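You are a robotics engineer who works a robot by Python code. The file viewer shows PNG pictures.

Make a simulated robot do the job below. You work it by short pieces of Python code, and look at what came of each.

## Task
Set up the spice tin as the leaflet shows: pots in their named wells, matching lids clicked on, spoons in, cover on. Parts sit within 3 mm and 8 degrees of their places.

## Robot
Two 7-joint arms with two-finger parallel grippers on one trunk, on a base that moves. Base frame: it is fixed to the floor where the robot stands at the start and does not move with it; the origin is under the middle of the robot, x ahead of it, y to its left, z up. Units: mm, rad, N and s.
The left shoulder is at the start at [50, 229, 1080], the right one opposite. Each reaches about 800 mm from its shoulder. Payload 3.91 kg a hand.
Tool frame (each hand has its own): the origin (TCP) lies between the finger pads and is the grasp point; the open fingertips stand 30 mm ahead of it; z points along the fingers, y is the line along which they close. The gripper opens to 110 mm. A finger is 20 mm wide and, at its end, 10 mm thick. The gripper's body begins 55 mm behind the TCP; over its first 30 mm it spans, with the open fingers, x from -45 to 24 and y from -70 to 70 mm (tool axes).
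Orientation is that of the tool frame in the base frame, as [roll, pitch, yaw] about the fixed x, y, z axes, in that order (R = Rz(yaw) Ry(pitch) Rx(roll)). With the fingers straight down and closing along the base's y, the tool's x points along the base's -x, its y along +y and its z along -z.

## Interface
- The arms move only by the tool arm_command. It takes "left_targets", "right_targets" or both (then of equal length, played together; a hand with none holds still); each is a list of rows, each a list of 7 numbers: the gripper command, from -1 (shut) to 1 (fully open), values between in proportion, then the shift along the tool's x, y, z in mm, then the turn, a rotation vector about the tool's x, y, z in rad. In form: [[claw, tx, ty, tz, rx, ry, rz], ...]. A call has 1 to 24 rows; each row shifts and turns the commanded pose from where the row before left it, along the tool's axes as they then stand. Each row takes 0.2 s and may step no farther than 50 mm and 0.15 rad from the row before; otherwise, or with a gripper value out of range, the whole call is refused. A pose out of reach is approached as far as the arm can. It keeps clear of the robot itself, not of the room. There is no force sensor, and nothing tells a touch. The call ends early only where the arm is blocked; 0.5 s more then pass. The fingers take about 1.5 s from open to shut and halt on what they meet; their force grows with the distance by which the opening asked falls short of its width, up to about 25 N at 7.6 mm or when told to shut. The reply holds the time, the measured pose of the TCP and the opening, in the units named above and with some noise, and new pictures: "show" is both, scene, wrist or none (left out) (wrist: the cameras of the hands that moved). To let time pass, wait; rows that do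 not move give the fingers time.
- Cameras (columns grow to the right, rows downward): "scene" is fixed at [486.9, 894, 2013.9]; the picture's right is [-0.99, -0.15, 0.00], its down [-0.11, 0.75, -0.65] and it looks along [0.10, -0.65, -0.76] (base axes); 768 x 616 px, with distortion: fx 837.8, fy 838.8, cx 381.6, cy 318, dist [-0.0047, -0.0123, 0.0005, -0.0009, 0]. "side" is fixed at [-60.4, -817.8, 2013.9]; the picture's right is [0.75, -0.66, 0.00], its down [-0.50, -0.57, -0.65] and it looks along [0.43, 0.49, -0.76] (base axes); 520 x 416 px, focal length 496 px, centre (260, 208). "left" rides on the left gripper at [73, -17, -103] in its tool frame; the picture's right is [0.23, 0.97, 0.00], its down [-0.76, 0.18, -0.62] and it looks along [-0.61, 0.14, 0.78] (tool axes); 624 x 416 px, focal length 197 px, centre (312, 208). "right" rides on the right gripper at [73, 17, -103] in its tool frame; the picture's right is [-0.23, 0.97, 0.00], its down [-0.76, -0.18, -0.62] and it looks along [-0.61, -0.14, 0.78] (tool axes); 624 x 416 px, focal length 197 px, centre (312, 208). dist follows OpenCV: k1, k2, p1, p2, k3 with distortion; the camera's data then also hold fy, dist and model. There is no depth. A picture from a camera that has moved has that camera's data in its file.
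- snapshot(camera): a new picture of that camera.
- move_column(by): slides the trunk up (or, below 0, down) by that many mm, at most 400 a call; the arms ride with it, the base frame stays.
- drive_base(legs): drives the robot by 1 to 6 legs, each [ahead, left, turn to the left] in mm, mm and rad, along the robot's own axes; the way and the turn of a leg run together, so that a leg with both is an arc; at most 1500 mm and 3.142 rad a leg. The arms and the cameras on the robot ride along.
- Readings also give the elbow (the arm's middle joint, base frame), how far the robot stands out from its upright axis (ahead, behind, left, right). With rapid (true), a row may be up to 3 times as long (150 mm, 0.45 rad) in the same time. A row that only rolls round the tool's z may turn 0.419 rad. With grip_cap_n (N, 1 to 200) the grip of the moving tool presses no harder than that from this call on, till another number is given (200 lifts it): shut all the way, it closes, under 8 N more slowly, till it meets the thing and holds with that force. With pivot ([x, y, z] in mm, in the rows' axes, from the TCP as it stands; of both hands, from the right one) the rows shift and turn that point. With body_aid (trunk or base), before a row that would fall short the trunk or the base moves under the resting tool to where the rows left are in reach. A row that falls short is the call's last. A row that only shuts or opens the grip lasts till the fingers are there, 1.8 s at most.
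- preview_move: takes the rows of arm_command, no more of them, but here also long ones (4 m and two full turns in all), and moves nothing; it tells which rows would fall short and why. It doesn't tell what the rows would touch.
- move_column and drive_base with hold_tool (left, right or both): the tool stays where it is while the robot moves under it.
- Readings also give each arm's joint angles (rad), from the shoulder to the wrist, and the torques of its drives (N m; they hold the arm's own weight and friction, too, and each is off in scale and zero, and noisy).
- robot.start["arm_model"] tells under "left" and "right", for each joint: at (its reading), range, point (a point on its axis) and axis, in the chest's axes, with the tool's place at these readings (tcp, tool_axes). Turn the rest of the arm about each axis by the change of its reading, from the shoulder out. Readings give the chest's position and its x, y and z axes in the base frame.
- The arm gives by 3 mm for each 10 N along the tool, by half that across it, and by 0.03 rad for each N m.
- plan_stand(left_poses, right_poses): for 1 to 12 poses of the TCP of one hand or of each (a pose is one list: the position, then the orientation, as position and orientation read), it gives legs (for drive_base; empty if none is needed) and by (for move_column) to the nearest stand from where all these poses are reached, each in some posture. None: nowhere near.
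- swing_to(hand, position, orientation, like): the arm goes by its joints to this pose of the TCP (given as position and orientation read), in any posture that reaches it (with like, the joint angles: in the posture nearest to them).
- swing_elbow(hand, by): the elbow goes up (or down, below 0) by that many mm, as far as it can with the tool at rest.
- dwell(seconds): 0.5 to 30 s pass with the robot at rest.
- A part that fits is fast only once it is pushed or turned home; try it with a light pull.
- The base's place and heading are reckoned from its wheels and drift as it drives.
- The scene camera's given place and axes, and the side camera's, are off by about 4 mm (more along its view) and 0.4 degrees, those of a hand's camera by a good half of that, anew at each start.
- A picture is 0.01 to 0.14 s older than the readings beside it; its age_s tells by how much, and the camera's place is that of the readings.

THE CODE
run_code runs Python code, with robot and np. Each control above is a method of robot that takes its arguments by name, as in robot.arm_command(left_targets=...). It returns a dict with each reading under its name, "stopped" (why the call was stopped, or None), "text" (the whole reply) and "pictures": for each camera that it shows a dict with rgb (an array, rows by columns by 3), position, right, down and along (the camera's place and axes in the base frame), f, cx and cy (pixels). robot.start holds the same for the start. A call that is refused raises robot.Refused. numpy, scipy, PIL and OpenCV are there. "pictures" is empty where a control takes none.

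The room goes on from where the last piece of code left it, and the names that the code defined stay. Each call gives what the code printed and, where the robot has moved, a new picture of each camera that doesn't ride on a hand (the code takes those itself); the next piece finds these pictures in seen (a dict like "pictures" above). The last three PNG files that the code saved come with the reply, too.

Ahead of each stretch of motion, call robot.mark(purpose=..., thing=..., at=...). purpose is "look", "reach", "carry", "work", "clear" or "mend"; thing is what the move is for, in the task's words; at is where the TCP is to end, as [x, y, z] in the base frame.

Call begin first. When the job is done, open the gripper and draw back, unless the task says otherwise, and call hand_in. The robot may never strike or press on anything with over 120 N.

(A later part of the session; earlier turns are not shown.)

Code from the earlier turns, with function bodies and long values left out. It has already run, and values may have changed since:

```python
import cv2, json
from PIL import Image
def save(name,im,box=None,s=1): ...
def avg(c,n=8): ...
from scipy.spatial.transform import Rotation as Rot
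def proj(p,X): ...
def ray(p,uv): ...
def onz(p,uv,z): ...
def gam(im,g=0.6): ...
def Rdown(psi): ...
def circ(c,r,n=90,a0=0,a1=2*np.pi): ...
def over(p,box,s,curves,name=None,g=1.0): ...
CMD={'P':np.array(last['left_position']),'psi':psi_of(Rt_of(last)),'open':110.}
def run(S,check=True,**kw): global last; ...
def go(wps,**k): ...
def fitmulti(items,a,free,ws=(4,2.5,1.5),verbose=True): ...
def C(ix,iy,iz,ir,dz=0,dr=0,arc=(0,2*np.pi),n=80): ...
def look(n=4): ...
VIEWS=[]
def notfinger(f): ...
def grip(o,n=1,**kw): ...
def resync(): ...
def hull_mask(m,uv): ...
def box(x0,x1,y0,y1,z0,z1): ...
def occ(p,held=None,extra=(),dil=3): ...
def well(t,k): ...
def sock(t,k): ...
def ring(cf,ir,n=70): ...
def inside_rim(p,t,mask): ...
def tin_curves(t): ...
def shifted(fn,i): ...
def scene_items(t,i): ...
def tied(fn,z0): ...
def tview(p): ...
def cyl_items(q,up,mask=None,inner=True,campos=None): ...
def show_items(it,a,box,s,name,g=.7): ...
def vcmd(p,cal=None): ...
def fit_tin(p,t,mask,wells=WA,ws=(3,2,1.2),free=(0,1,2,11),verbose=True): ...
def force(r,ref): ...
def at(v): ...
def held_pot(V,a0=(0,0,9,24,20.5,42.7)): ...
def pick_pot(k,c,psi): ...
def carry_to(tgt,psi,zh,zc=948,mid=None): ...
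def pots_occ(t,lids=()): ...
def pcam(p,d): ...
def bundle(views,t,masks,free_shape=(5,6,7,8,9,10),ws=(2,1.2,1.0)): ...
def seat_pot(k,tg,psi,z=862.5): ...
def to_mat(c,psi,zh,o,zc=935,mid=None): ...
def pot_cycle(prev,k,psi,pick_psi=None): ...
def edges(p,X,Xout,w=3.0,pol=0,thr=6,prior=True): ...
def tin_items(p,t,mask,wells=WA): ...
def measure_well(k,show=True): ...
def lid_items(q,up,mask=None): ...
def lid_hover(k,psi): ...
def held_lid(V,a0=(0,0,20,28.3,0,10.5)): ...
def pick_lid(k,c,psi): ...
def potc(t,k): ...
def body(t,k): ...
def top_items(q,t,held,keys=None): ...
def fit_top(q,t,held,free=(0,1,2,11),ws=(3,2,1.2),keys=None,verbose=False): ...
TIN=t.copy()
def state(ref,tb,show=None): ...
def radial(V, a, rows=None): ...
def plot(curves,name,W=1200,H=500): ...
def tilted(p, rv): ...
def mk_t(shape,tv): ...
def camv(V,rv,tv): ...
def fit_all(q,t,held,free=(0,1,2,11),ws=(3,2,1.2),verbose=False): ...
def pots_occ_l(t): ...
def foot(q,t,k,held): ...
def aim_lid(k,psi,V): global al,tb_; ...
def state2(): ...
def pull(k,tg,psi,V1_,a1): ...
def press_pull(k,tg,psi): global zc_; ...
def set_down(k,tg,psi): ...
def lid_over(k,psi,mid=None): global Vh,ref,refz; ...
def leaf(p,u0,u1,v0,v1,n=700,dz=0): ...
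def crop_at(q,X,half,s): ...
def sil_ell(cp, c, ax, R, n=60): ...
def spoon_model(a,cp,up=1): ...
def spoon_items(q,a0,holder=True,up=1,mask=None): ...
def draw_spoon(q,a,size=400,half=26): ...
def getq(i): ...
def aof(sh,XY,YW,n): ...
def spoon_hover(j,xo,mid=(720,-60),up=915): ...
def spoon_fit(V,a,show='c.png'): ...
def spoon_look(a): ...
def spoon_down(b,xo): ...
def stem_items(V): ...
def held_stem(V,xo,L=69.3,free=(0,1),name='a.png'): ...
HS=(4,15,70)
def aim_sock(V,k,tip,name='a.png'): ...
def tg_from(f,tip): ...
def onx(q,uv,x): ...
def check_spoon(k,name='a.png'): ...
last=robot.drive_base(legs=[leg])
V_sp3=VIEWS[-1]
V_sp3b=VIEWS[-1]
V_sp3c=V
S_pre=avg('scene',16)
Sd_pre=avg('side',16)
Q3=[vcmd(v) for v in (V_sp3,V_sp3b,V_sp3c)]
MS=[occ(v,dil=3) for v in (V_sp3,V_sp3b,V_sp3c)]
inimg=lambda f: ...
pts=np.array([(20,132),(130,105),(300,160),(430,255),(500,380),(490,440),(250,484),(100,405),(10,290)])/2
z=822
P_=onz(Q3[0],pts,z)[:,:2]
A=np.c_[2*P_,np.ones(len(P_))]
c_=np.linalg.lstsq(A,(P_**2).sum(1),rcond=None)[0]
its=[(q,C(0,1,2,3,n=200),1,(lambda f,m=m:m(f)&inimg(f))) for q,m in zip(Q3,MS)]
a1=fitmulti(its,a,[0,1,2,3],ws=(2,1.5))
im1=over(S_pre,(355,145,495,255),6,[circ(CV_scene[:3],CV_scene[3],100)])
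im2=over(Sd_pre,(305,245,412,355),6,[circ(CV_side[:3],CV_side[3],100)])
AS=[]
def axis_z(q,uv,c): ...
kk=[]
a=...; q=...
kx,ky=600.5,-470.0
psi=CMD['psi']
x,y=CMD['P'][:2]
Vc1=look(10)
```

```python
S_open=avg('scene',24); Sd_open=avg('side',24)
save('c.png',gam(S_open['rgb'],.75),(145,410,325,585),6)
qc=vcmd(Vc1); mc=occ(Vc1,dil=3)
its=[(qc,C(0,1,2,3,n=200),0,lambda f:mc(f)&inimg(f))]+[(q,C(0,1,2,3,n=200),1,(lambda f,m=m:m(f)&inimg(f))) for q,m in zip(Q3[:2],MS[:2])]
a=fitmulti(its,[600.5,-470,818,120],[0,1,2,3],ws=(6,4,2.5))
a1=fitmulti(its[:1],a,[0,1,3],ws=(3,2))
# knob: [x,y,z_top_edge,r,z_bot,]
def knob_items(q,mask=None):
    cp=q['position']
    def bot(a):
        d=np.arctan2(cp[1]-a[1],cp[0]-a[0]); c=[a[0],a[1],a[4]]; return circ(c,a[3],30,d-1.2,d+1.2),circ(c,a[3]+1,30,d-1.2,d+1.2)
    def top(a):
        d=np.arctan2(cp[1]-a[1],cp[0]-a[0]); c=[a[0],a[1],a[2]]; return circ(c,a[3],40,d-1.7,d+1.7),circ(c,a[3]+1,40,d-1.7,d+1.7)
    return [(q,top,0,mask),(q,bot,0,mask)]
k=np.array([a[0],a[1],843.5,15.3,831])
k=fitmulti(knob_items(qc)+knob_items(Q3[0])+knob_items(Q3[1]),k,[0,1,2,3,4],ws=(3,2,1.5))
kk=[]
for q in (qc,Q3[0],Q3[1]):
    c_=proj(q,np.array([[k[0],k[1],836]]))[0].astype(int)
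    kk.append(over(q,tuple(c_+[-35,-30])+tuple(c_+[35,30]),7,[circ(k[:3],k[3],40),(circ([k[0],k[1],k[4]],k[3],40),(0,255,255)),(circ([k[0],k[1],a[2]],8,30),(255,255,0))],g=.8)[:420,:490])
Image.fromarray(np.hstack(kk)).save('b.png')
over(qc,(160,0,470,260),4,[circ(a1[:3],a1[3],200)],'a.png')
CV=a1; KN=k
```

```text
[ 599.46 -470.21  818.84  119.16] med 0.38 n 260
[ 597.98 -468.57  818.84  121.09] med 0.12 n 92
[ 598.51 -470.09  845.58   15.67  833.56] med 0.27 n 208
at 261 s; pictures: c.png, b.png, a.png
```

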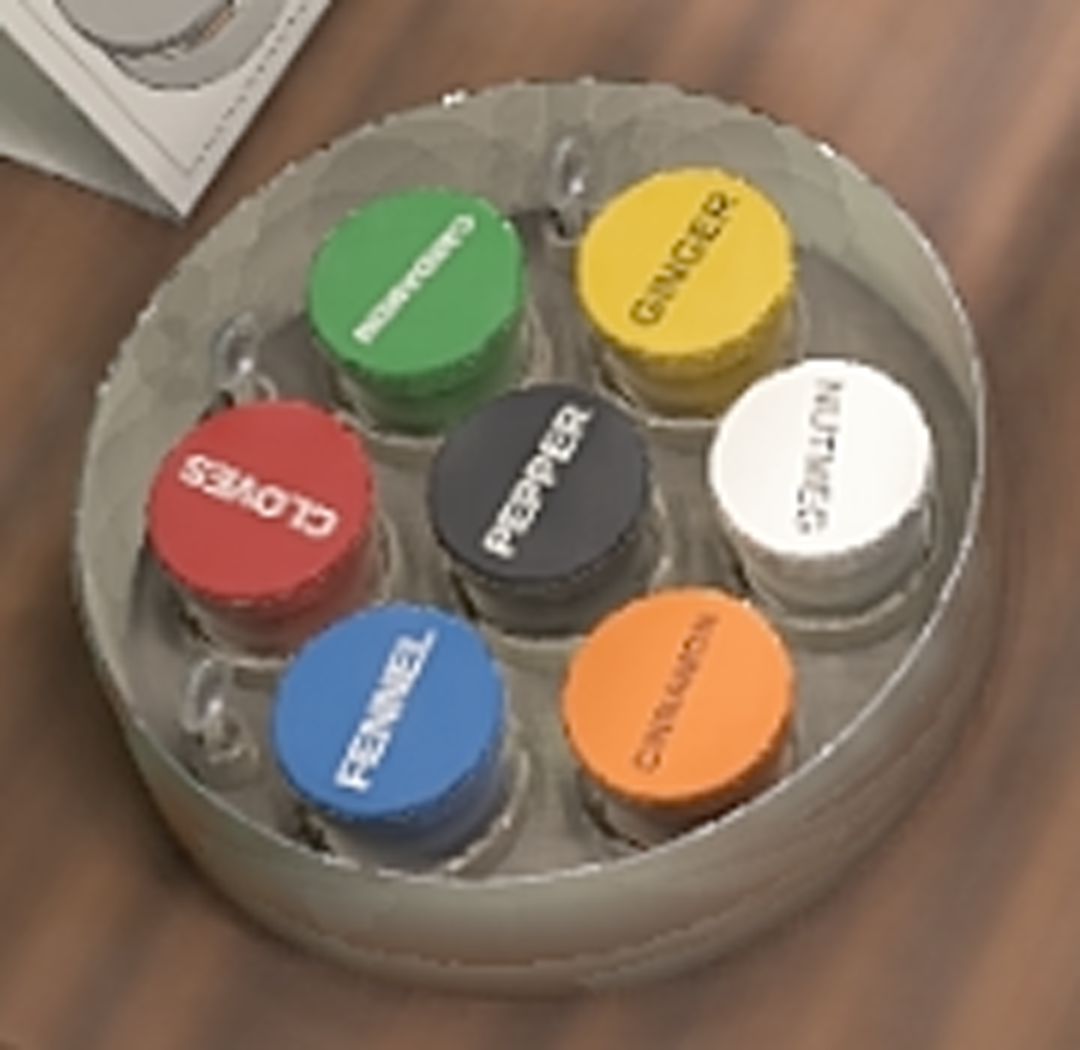

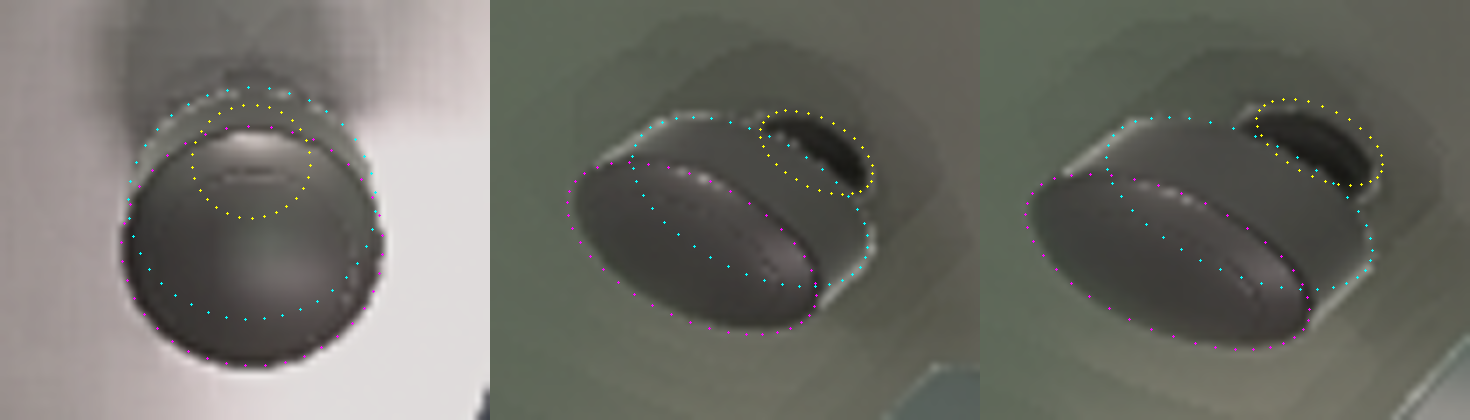

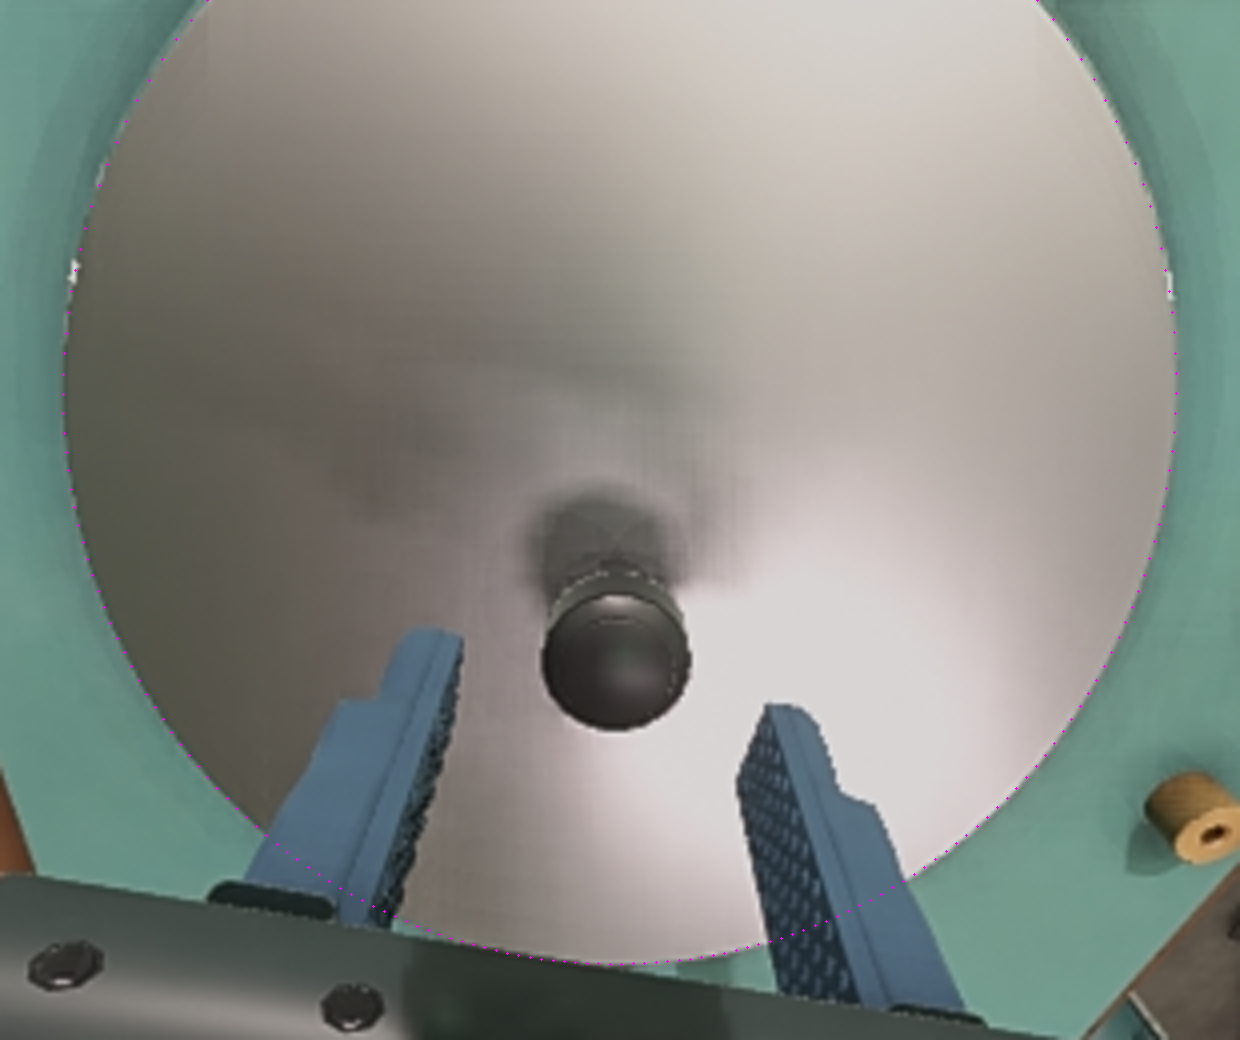

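```python
save('a.png',S_open['rgb'],(50,150,295,450),4.5)
print(len(VIEWS))
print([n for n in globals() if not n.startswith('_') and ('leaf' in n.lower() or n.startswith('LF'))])
for i,v in enumerate(VIEWS): print(i,v['cmd'].round(0),round(float(v['psi']),2),end=' | ')
```

```text
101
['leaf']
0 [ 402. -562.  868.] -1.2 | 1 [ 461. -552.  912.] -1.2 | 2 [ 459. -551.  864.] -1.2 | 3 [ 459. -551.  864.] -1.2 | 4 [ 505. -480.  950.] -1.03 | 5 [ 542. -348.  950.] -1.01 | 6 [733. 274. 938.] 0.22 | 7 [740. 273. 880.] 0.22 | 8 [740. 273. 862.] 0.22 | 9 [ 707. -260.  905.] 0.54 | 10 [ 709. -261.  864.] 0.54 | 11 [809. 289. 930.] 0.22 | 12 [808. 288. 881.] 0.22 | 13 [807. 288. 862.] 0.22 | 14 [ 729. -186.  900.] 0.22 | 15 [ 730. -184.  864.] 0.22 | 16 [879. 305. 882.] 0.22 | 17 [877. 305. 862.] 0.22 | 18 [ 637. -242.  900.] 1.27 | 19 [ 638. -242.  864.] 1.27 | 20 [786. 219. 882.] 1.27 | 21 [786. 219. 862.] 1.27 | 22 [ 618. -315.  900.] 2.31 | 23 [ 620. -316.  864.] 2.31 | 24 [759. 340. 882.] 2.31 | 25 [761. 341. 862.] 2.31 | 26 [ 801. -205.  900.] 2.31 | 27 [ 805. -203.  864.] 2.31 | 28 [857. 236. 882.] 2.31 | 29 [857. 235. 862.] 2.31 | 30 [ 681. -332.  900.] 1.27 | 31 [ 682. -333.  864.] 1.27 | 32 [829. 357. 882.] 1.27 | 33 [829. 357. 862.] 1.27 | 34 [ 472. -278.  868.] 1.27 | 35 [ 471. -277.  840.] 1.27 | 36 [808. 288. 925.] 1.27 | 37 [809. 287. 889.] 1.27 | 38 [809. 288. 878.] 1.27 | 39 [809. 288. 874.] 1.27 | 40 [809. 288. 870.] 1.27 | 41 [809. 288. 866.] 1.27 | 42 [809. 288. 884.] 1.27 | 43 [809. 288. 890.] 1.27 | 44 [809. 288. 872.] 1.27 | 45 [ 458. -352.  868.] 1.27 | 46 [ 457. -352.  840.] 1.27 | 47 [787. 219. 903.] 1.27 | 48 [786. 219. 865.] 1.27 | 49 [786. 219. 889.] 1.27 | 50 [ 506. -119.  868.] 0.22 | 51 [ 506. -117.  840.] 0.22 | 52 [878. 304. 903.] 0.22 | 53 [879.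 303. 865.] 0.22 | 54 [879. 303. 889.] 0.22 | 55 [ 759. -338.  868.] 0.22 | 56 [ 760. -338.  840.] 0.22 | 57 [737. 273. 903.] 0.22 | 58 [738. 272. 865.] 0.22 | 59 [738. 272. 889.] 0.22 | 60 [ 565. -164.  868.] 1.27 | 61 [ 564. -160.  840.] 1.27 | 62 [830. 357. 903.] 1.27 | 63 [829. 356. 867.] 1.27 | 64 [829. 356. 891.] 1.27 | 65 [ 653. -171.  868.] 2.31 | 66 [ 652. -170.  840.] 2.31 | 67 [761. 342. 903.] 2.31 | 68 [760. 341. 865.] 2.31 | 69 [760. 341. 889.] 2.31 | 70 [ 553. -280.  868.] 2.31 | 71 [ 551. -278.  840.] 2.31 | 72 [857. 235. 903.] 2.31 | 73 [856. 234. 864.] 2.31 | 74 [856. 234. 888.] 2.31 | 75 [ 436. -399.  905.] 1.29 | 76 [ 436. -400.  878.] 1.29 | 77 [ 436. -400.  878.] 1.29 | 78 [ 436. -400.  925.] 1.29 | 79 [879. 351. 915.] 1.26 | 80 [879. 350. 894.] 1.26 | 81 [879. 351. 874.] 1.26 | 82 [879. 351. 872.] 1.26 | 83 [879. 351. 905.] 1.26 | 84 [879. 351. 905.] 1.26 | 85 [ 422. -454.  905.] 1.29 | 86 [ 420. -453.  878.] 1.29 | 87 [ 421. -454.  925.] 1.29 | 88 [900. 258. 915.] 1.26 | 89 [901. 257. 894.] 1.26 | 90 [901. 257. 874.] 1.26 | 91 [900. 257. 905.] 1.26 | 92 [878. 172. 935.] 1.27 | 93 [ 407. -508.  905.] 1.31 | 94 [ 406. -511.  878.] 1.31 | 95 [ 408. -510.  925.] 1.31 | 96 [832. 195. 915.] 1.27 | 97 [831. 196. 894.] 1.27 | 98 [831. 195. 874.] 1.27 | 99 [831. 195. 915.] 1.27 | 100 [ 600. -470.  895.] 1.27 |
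at 261 s; pictures: a.png
```

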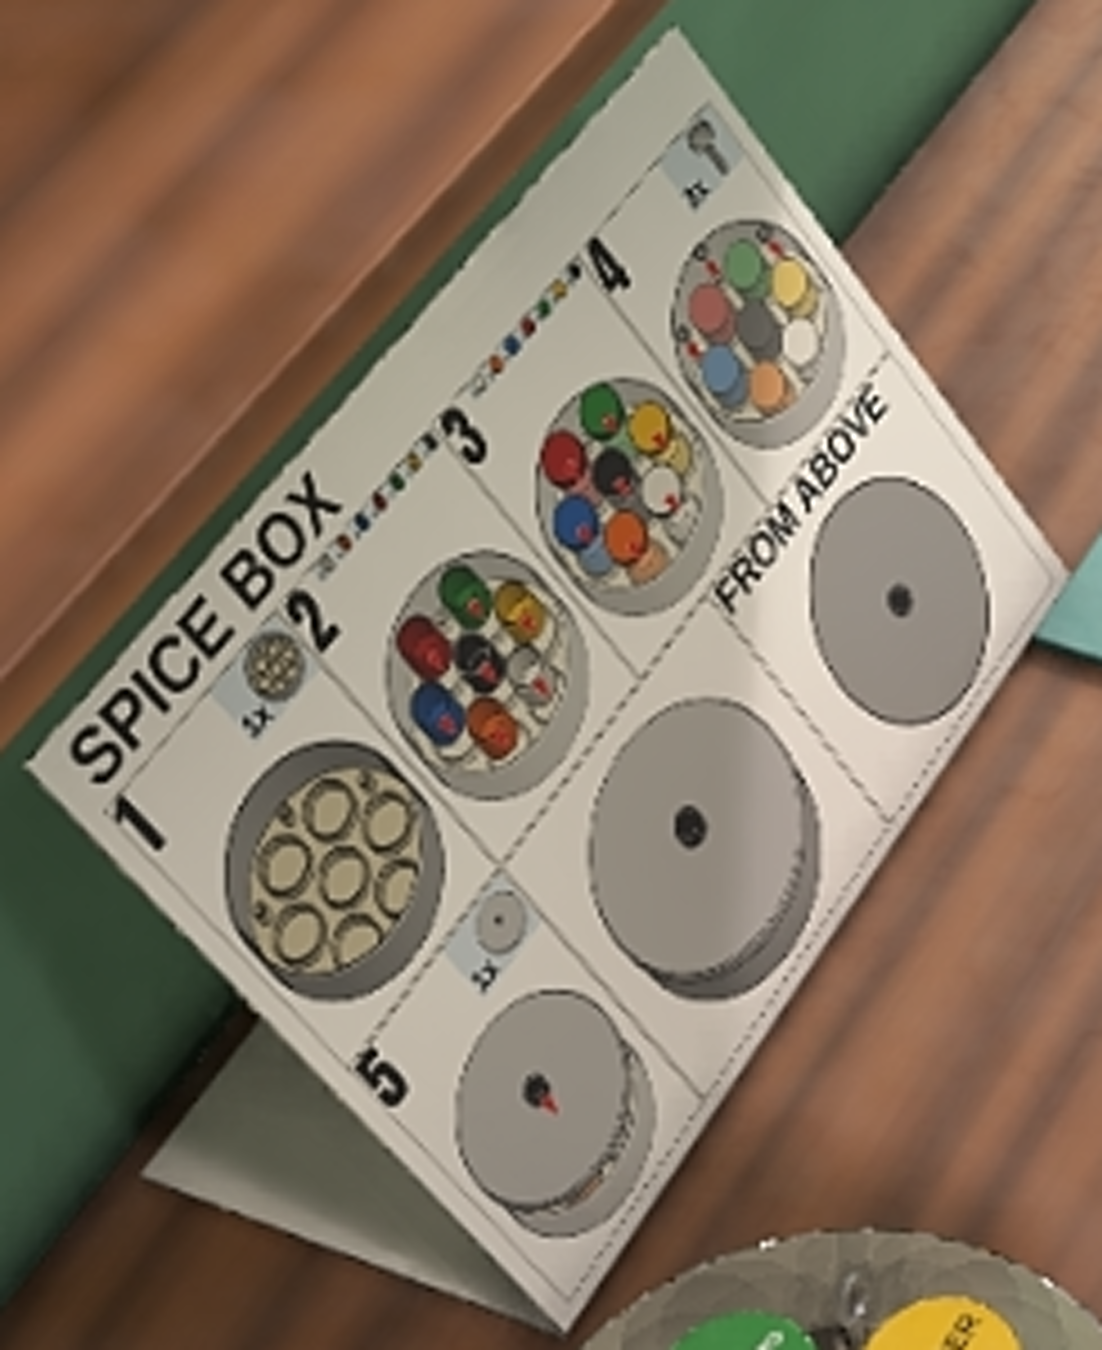

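```python
a1=fitmulti(its[:1],[598,-469,820,120.3],[0,1,2],ws=(3,2))
k1=fitmulti(knob_items(qc),KN,[0,1],ws=(2,1.5))
c=(a1[:2]+k1[:2])/2; print(c)
go([[c[0],c[1],880,psi,50],[c[0],c[1],855,psi,44]],rad=4,acc=10)
Vc2=look(10); q2=vcmd(Vc2); m2=occ(Vc2,dil=2)
it2=[(q2,C(0,1,2,3,n=240),0,lambda f:m2(f)&inimg(f))]
a2=fitmulti(it2,a1,[0,1,2],ws=(5,3,2)); k2=fitmulti(knob_items(q2,m2),k1,[0,1],ws=(3,2,1.5)); k3=fitmulti(knob_items(q2,m2),k2,[0,1,2,4],ws=(2,1.5))
R=Rdown(psi); print('disc in tool',(R.T@(a2[:3]-CMD['P'])).round(1),'knob',(R.T@(k2[:3]-CMD['P'])).round(1),(R.T@(k3[:3]-CMD['P'])).round(1))
over(q2,(110,0,520,270),3.3,[circ(a2[:3],a2[3],200),circ(k2[:3],k2[3],40)],'a.png')
```

```text
[ 597.93 -469.07  820.03  120.3 ] med 0.13 n 98
[ 598.49 -470.13  845.58   15.67  833.56] med 0.19 n 70
[ 598.21120559 -469.59955048]
t=262.7 rows=4 cmd=[ 598.2 -469.6  855. ] err=[0.6 2.5 0.5] rot=[-5. -3.  1.] open=44.0 elbow=[ 618. -166. 1063.] chest=[160.0, -80.7, 1078.8]
   q=[1.515, 0.316, -1.585, 1.114, -1.609, 1.515, -0.164] tau=[16.51, 0.49, 5.41, 1.22, -0.12, 0.01, 0.23]
cam-cmd [0.5 2.8 1.1] [-5.3 -1.1  3.8]
[ 599.23 -469.59  820.29  120.3 ] med 0.13 n 109
[ 599.87 -469.64  845.58   15.67  833.56] med 0.25 n 69
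[ 599.79 -470.3   846.85   15.67  834.96] med 0.28 n 69
disc in tool [-0.3 -1.  34.7] knob [-0.5 -1.6  9.4] [ 0.2 -1.7  8.2]
at 263 s; pictures: scene, side, a.png
```

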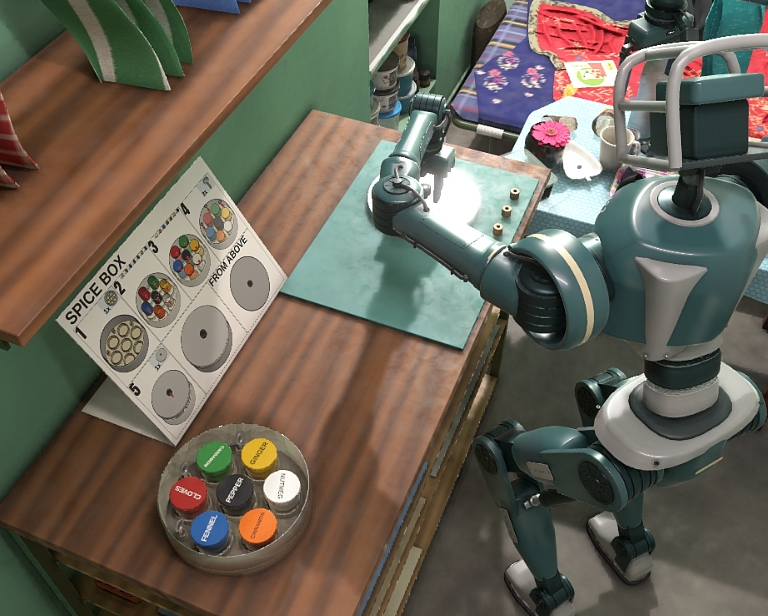

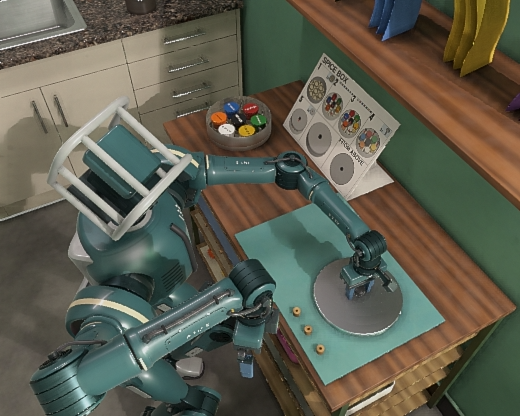

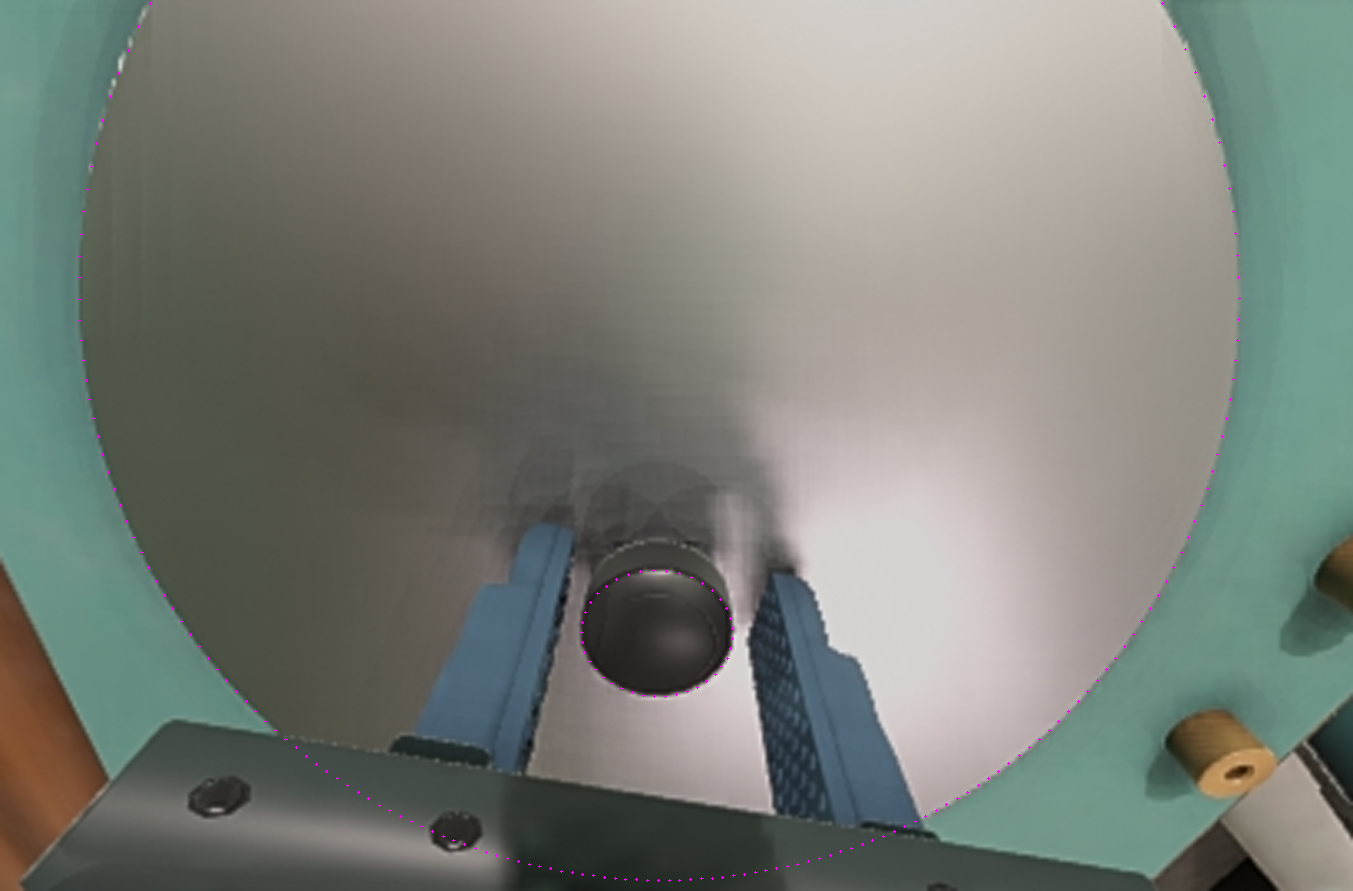

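```python
c=(a2[:2]+k2[:2])/2
run([[c[0],c[1],855,psi,37]],check=False)
grip(0); ref0=last
robot.mark(purpose='carry',thing='cover',at=at([TIN[0],TIN[1],899]))
go([[c[0],c[1],935,psi,0]],acc=10)
print(force(last,ref0))
Vc3=look(12); tv=tview(Vc3); m3=occ(Vc3,dil=2)
def tilted(a,dr=0,n=240,dz=0):
    Rr=Rot.from_rotvec([a[4],a[5],0]).as_matrix(); th=np.linspace(0,2*np.pi,n,endpoint=False)
    return a[:3]+np.c_[(a[3]+dr)*np.cos(th),(a[3]+dr)*np.sin(th),np.full(n,dz)]@Rr.T
def held_cover(V,a0,name='a.png'):
    tv=tview(V); m=occ(V,dil=2); it=[(tv,lambda a:(tilted(a),tilted(a,1)),0,lambda f:m(f)&inimg(f))]
    a=fitmulti(it,a0,[0,1,2],ws=(5,3,2)); b=fitmulti(it,a,[0,1,2,4,5],ws=(3,2)); print('tilt mrad',(b[4:]*1000).round(1))
    k=fitmulti(knob_items(tv,m),[0,0,8.5,15.67,20.5],[0,1],ws=(3,2,1.5))
    over(tv,(110,0,520,270),3.3,[tilted(b),circ(k[:3],k[3],40)],name); return a,b,k
print('before the grip'); held_cover(Vc2,[0,0,34.7,120.3,0,0])
print('held'); HC=held_cover(Vc3,[0,0,34.7,120.3,0,0])
```

```text
t=263.2 rows=1 cmd=[ 599.6 -469.6  855. ] err=[0.6 1.  1.7] rot=[-5. -3.  1.] open=37.0 elbow=[ 619. -169. 1062.] chest=[160.0, -80.6, 1078.8]
   q=[1.517, 0.316, -1.585, 1.112, -1.607, 1.517, -0.168] tau=[16.78, 0.37, 5.53, 0.68, -0.05, 0.08, 0.13]
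t=263.8 rows=1 cmd=[ 599.6 -469.6  855. ] err=[0.8 1.  1.9] rot=[-5. -3.  2.] open=31.5 elbow=[ 619. -169. 1062.] chest=[160.1, -80.7, 1078.8]
   q=[1.517, 0.318, -1.585, 1.112, -1.607, 1.517, -0.168] tau=[16.29, -0.1, 5.3, 1.13, -0.03, 0.04, 0.18]
t=265.5 rows=6 cmd=[ 599.6 -469.6  935. ] err=[0.2 1.2 2.5] rot=[-3. -2.  2.] open=31.5 elbow=[ 615. -172. 1099.] chest=[160.2, -80.8, 1078.7]
   q=[1.639, 0.312, -1.531, 1.103, -1.543, 1.651, -0.169] tau=[17.93, -0.46, 6.17, 0.24, -0.02, 0.08, 0.15]
[-2.18  0.14 -3.38 -0.04 -0.43]
cam-cmd [2.1 2.3 0.1] [-6.1 -4.3  3.8]
before the grip
[ -0.34  -0.97  34.72 120.3    0.     0.  ] med 0.12 n 109
[  0.5   -1.12  34.76 120.3   -0.    -0.01] med 0.1 n 109
tilt mrad [ -1.8 -10.3]
[ 0.01 -1.67  8.5  15.67 20.5 ] med 0.28 n 69
held
[  0.29   1.17  35.75 120.3    0.     0.  ] med 0.15 n 114
[  0.26   0.93  35.74 120.3   -0.     0.  ] med 0.14 n 114
tilt mrad [-2.6  0.6]
[ 1.28  0.26  8.5  15.67 20.5 ] med 0.19 n 42
at 265 s; pictures: scene, side, a.png
```

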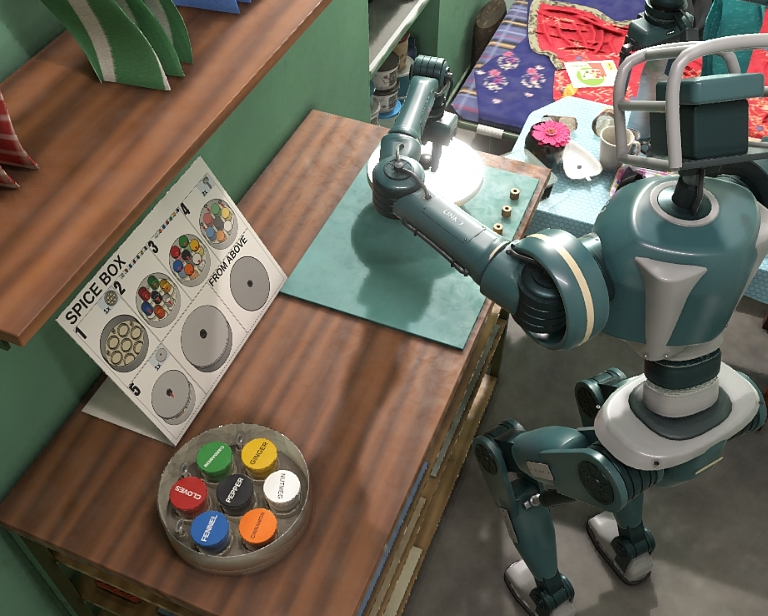

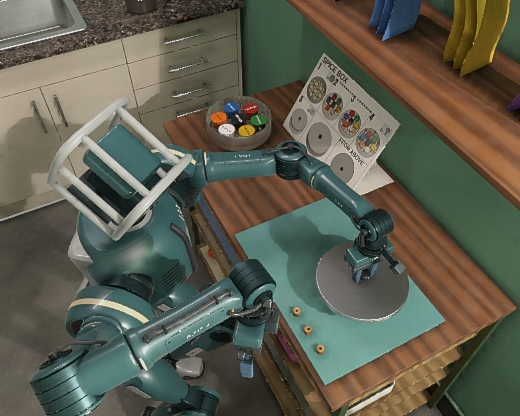

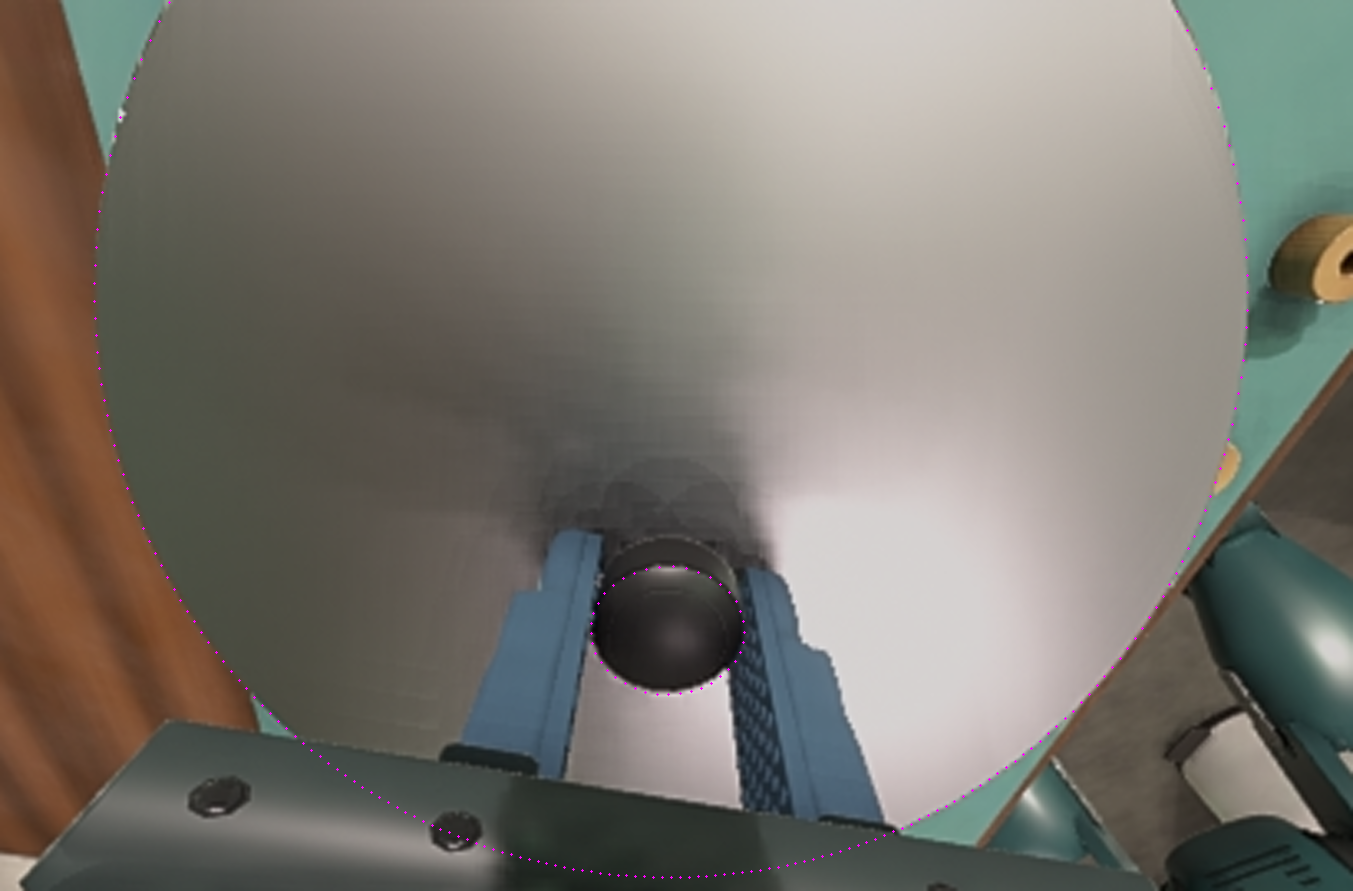

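```python
S_open2=avg('scene',16); Sd_open2=avg('side',24)
print('tin change in the scene picture',np.abs(S_open2['rgb'][420:580,150:320].astype(float)-S_open['rgb'][420:580,150:320]).mean().round(2))
off_c=np.array([0.4,0.7,0]); TC=np.array([808.0,287.7,0]); g_=TC-Rdown(psi)@off_c; print(g_)
go([[g_[0],g_[1],940,psi,0],[g_[0],g_[1],917,psi,0]],rad=14,vmax=40,acc=10)
ref=last
S_h=avg('scene',16); Sd_h=avg('side',24); Vc4=look(12); HC=held_cover(Vc4,HC[0],'c.png')
Image.fromarray(np.hstack([cv2.resize(gam(S_h['rgb'],.75)[400:585,140:325],(740,740),interpolation=cv2.INTER_CUBIC),cv2.resize(gam(Sd_h['rgb'],.75)[80:165,196:281],(740,740),interpolation=cv2.INTER_CUBIC)])).save('a.png')
Image.fromarray(np.hstack([cv2.resize(gam(S_open2['rgb'],.75)[400:585,140:325],(740,740),interpolation=cv2.INTER_CUBIC),cv2.resize(gam(Sd_open2['rgb'],.75)[80:165,196:281],(740,740),interpolation=cv2.INTER_CUBIC)])).save('b.png')
```

```text
tin change in the scene picture 0.52
[808.78702346 287.87491161   0.        ]
t=270.7 rows=24 cmd=[808.8 287.9 917. ] err=[4.2 1.9 0.1] rot=[-5. -1.  1.] open=31.5 elbow=[ 512.  297. 1081.] chest=[161.6, -81.3, 1080.2]
   q=[1.581, 2.072, -1.485, 1.258, -1.6, 1.655, -1.778] tau=[-1.98, -0.45, 6.15, 1.31, 0.01, 0.01, 0.23]
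cam-cmd [ 5.2  3.9 -1. ] [-5.3 -3.1  2.5]
[ -0.14   1.24  35.59 120.3    0.     0.  ] med 0.13 n 115
[ -0.05   0.65  35.66 120.3   -0.01  -0.  ] med 0.12 n 114
tilt mrad [-6.2 -0. ]
[ 1.43 -0.63  8.5  15.67 20.5 ] med 0.24 n 37
at 271 s; pictures: scene, side, c.png, a.png, b.png
```

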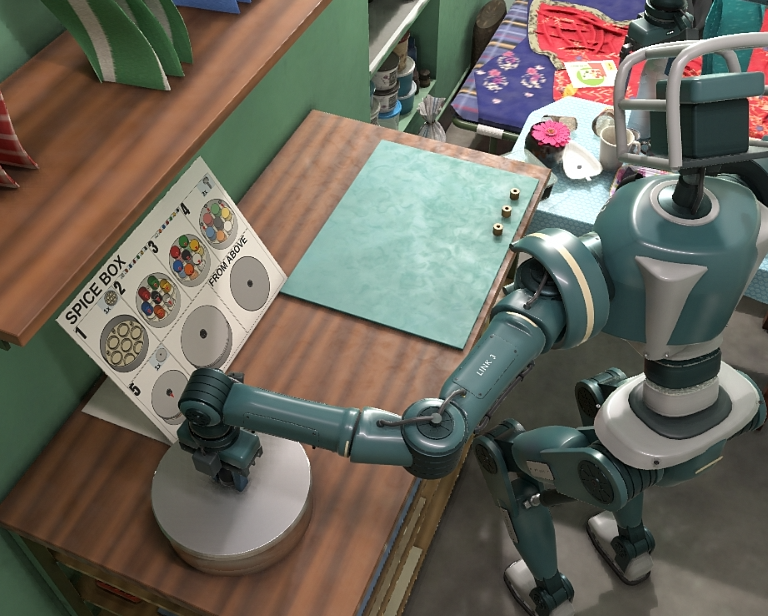

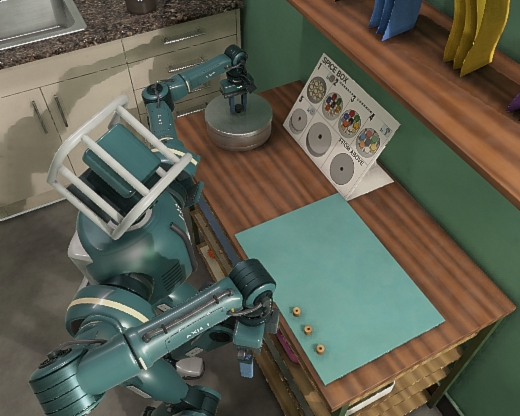

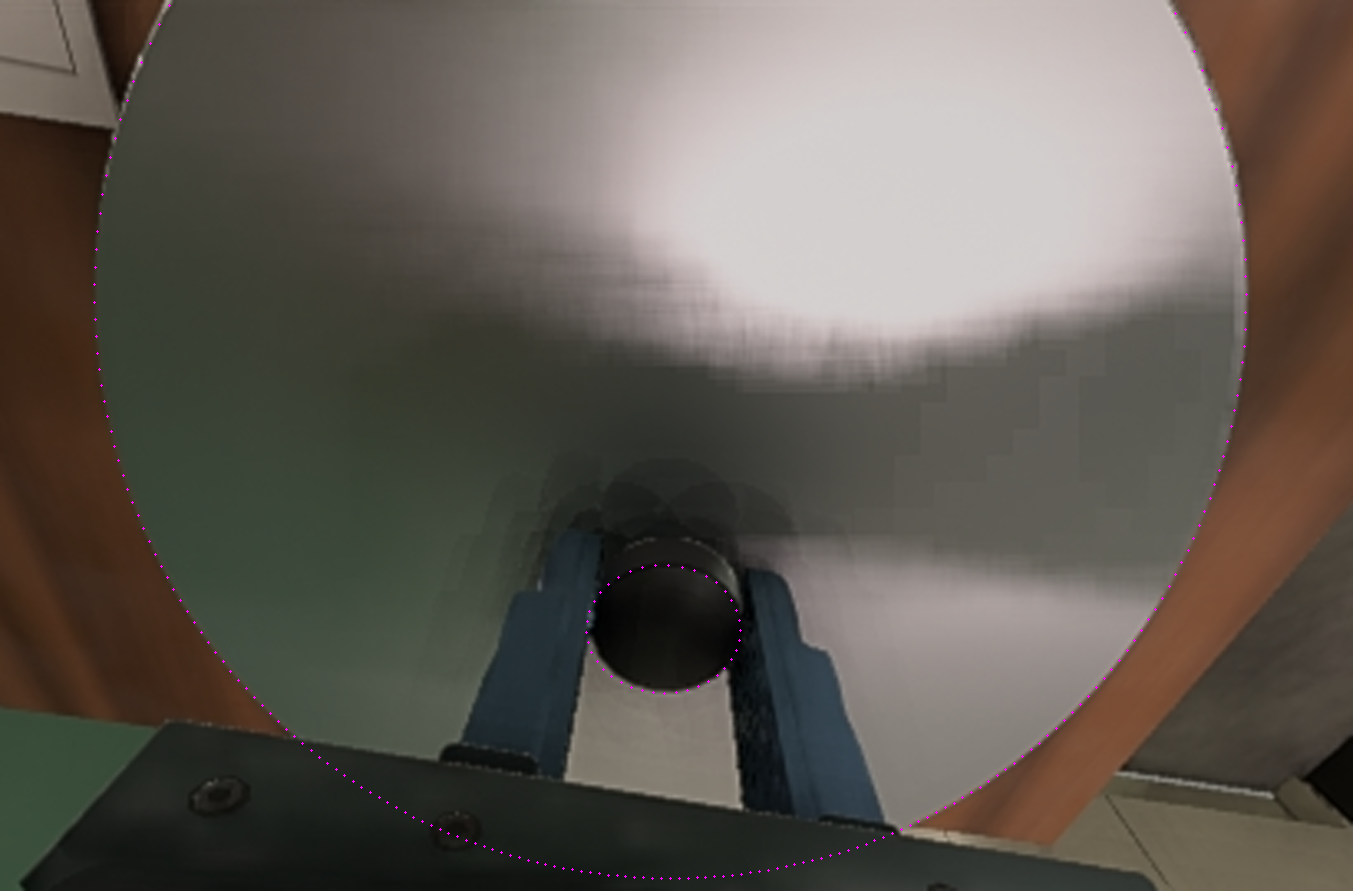

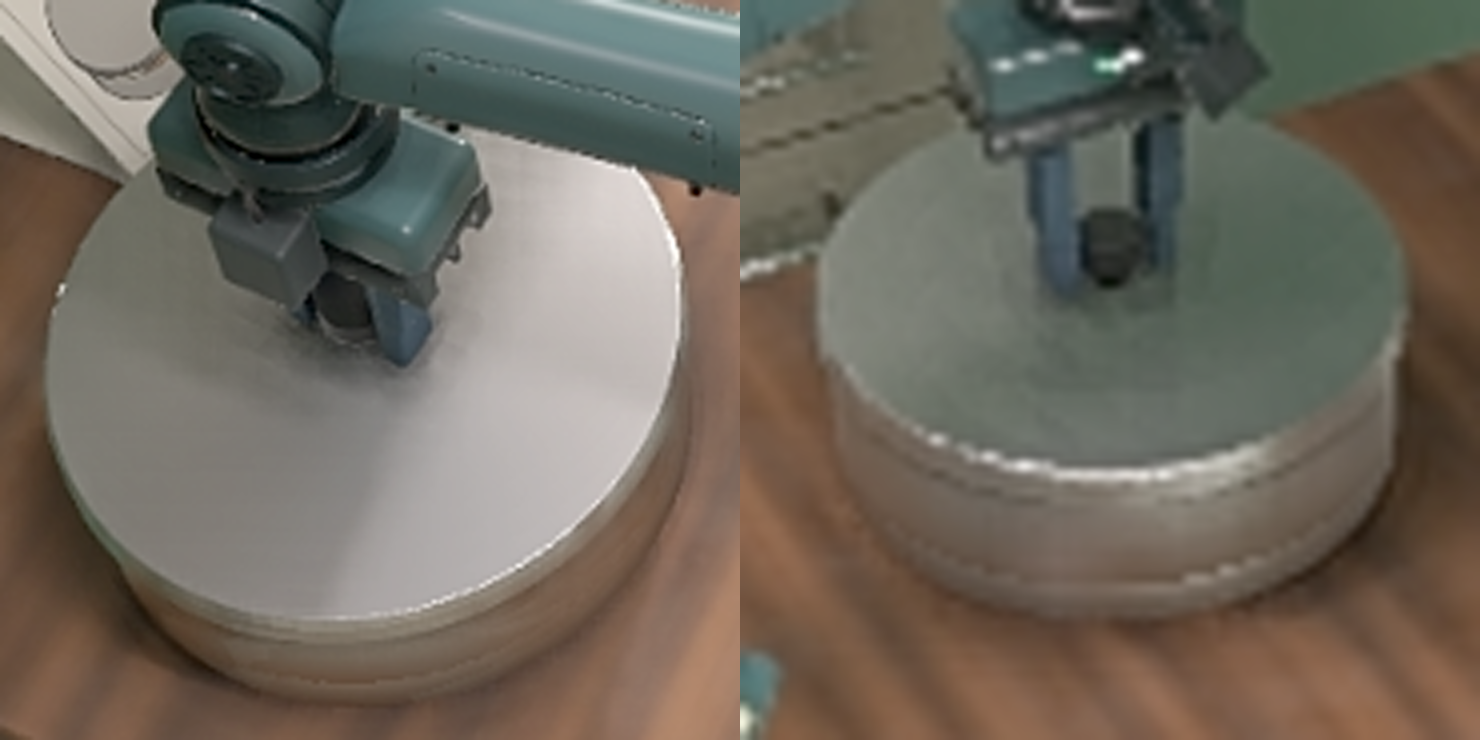

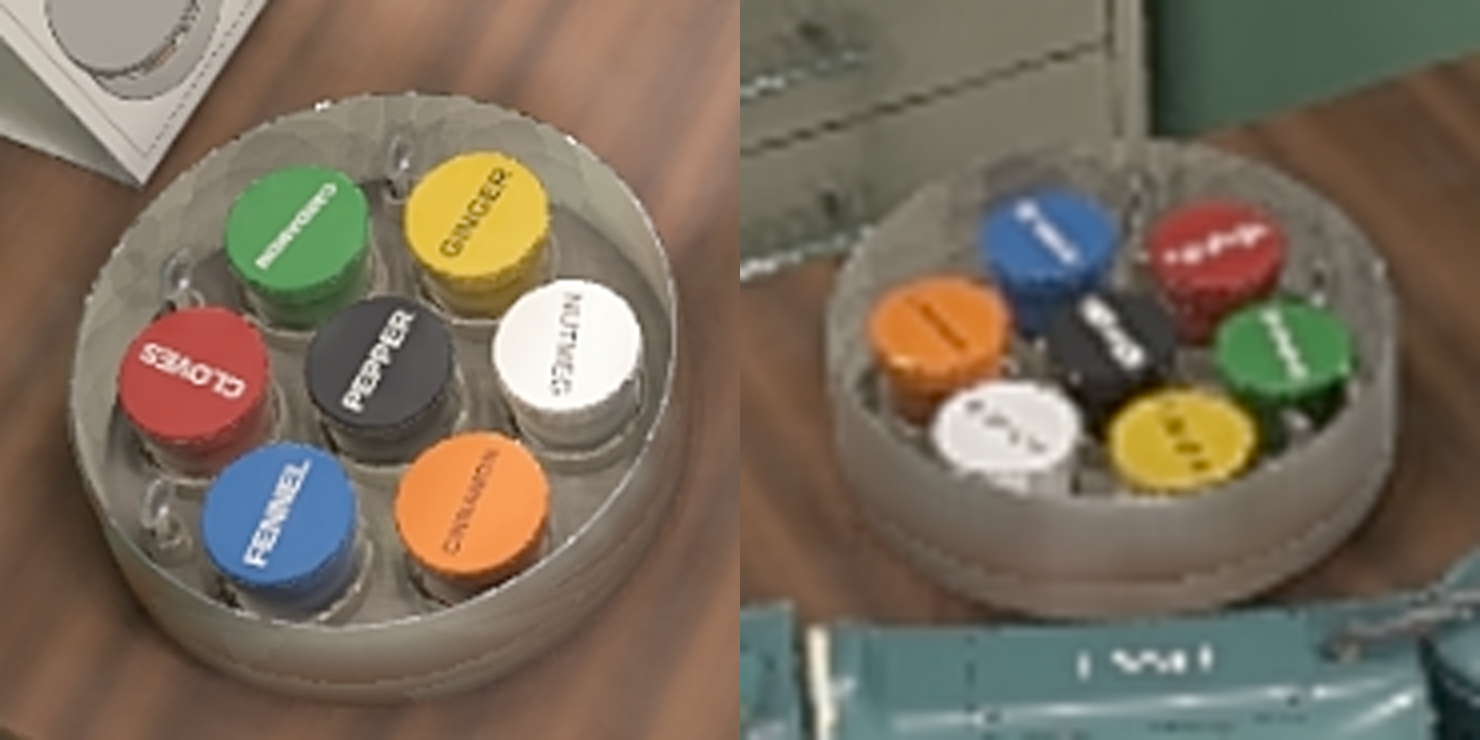

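```python
def cfit(S_,a,mask=None,free=(0,1,3),ws=(6,4,3)): return fitmulti([(S_,C(0,1,2,3,n=240),0,mask)],a,free,ws=ws)
def ellipse_guess(S_,pts,z):
    P_=onz(S_,np.array(pts,float),z)[:,:2]; A=np.c_[2*P_,np.ones(len(P_))]; c_=np.linalg.lstsq(A,(P_**2).sum(1),rcond=None)[0]; return np.array([c_[0],c_[1],z,np.sqrt(c_[2]+c_[:2]@c_[:2])])
sp=lambda L:[(140+(x+.5)/4-.5,400+(y+.5)/4-.5) for x,y in L]; dp=lambda L:[(196+(x-740+.5)/8.706-.5,80+(y+.5)/8.706-.5) for x,y in L]
zt,zc=862.4,881.4
T1=cfit(S_open2,ellipse_guess(S_open2,sp([(70,400),(380,92),(676,320),(350,627),(150,200),(570,540)]),zt),ws=(3,2,1.5))
T2=cfit(Sd_open2,ellipse_guess(Sd_open2,dp([(826,330),(1110,140),(1398,330),(1110,503),(900,200),(1330,440)]),zt),ws=(4,3))
mS=lambda f:~((f[:,1]<445)&(f[:,0]>172))
mD=lambda f:~((f[:,1]<97)&(f[:,0]>218)&(f[:,0]<256))
C1=cfit(S_h,ellipse_guess(S_h,sp([(47,380),(110,205),(680,290),(350,618),(120,545),(570,525)]),zc),mS,ws=(3,2,1.5))
C2=cfit(Sd_h,ellipse_guess(Sd_h,dp([(818,290),(900,155),(1408,290),(1110,466),(1320,150),(1300,428)]),zc),mD,ws=(4,3))
print('cover - tin: scene',(C1-T1)[:2].round(1),'side',(C2-T2)[:2].round(1))
# two-view solve for dz
def dirz(S_,a): d=a[:3]-S_['position']; return d[:2]/d[2]
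A=np.r_[np.c_[np.eye(2),-dirz(S_h,C1)],np.c_[np.eye(2),-dirz(Sd_h,C2)]]; sol=np.linalg.lstsq(A,np.r_[(C1-T1)[:2],(C2-T2)[:2]],rcond=None)[0]; print('dx,dy,dz',sol.round(1))
Image.fromarray(np.vstack([np.hstack([over(S_open2,(140,400,325,585),3.5,[circ(T1[:3],T1[3],90)],g=.75)[:640,:640],over(Sd_open2,(196,80,281,165),7.6,[circ(T2[:3],T2[3],90)],g=.75)[:640,:640]]),np.hstack([over(S_h,(140,400,325,585),3.5,[circ(C1[:3],C1[3],90)],g=.75)[:640,:640],over(Sd_h,(196,80,281,165),7.6,[circ(C2[:3],C2[3],90)],g=.75)[:640,:640]])])).save('a.png')
# the same from the arm's own readings
for v in (VIEWS[92],VIEWS[96],VIEWS[97],VIEWS[99]):
    t_,_=fit_all(vcmd(v),TIN,HS,free=(0,1),ws=(3,2)); print('tin in reading frame',(t_[:2]+(v['tcp_read']-v['cmd'])[:2]).round(1),'cam frame',(t_[:2]+(v['tcp_cam']-v['cmd'])[:2]).round(1))
print('cover in reading frame',(Vc4['tcp_read']+Rdown(psi)@off_c).round(1),'cam frame',(Vc4['tcp_cam']+Rdown(psi)@off_c).round(1))
```

```text
[808.81 282.38 862.4  115.88] med 0.29 n 240
[819.94 299.09 862.4  116.18] med 0.26 n 240
[809.5  285.32 881.4  120.24] med 0.13 n 164
[818.94 297.51 881.4  120.69] med 0.19 n 193
cover - tin: scene [0.7 2.9] side [-1.  -1.6]
dx,dy,dz [ 1.4  1.3 -3. ]
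tin in reading frame [808.8 288.6] cam frame [810.6 291.8]
tin in reading frame [808.6 288.7] cam frame [809.9 290.2]
tin in reading frame [810.3 288.6] cam frame [810.2 290.4]
tin in reading frame [809.  288.9] cam frame [812.3 291.1]
cover in reading frame [812.2 289.6 917.1] cam frame [813.2 291.6 916. ]
at 271 s; pictures: a.png
```

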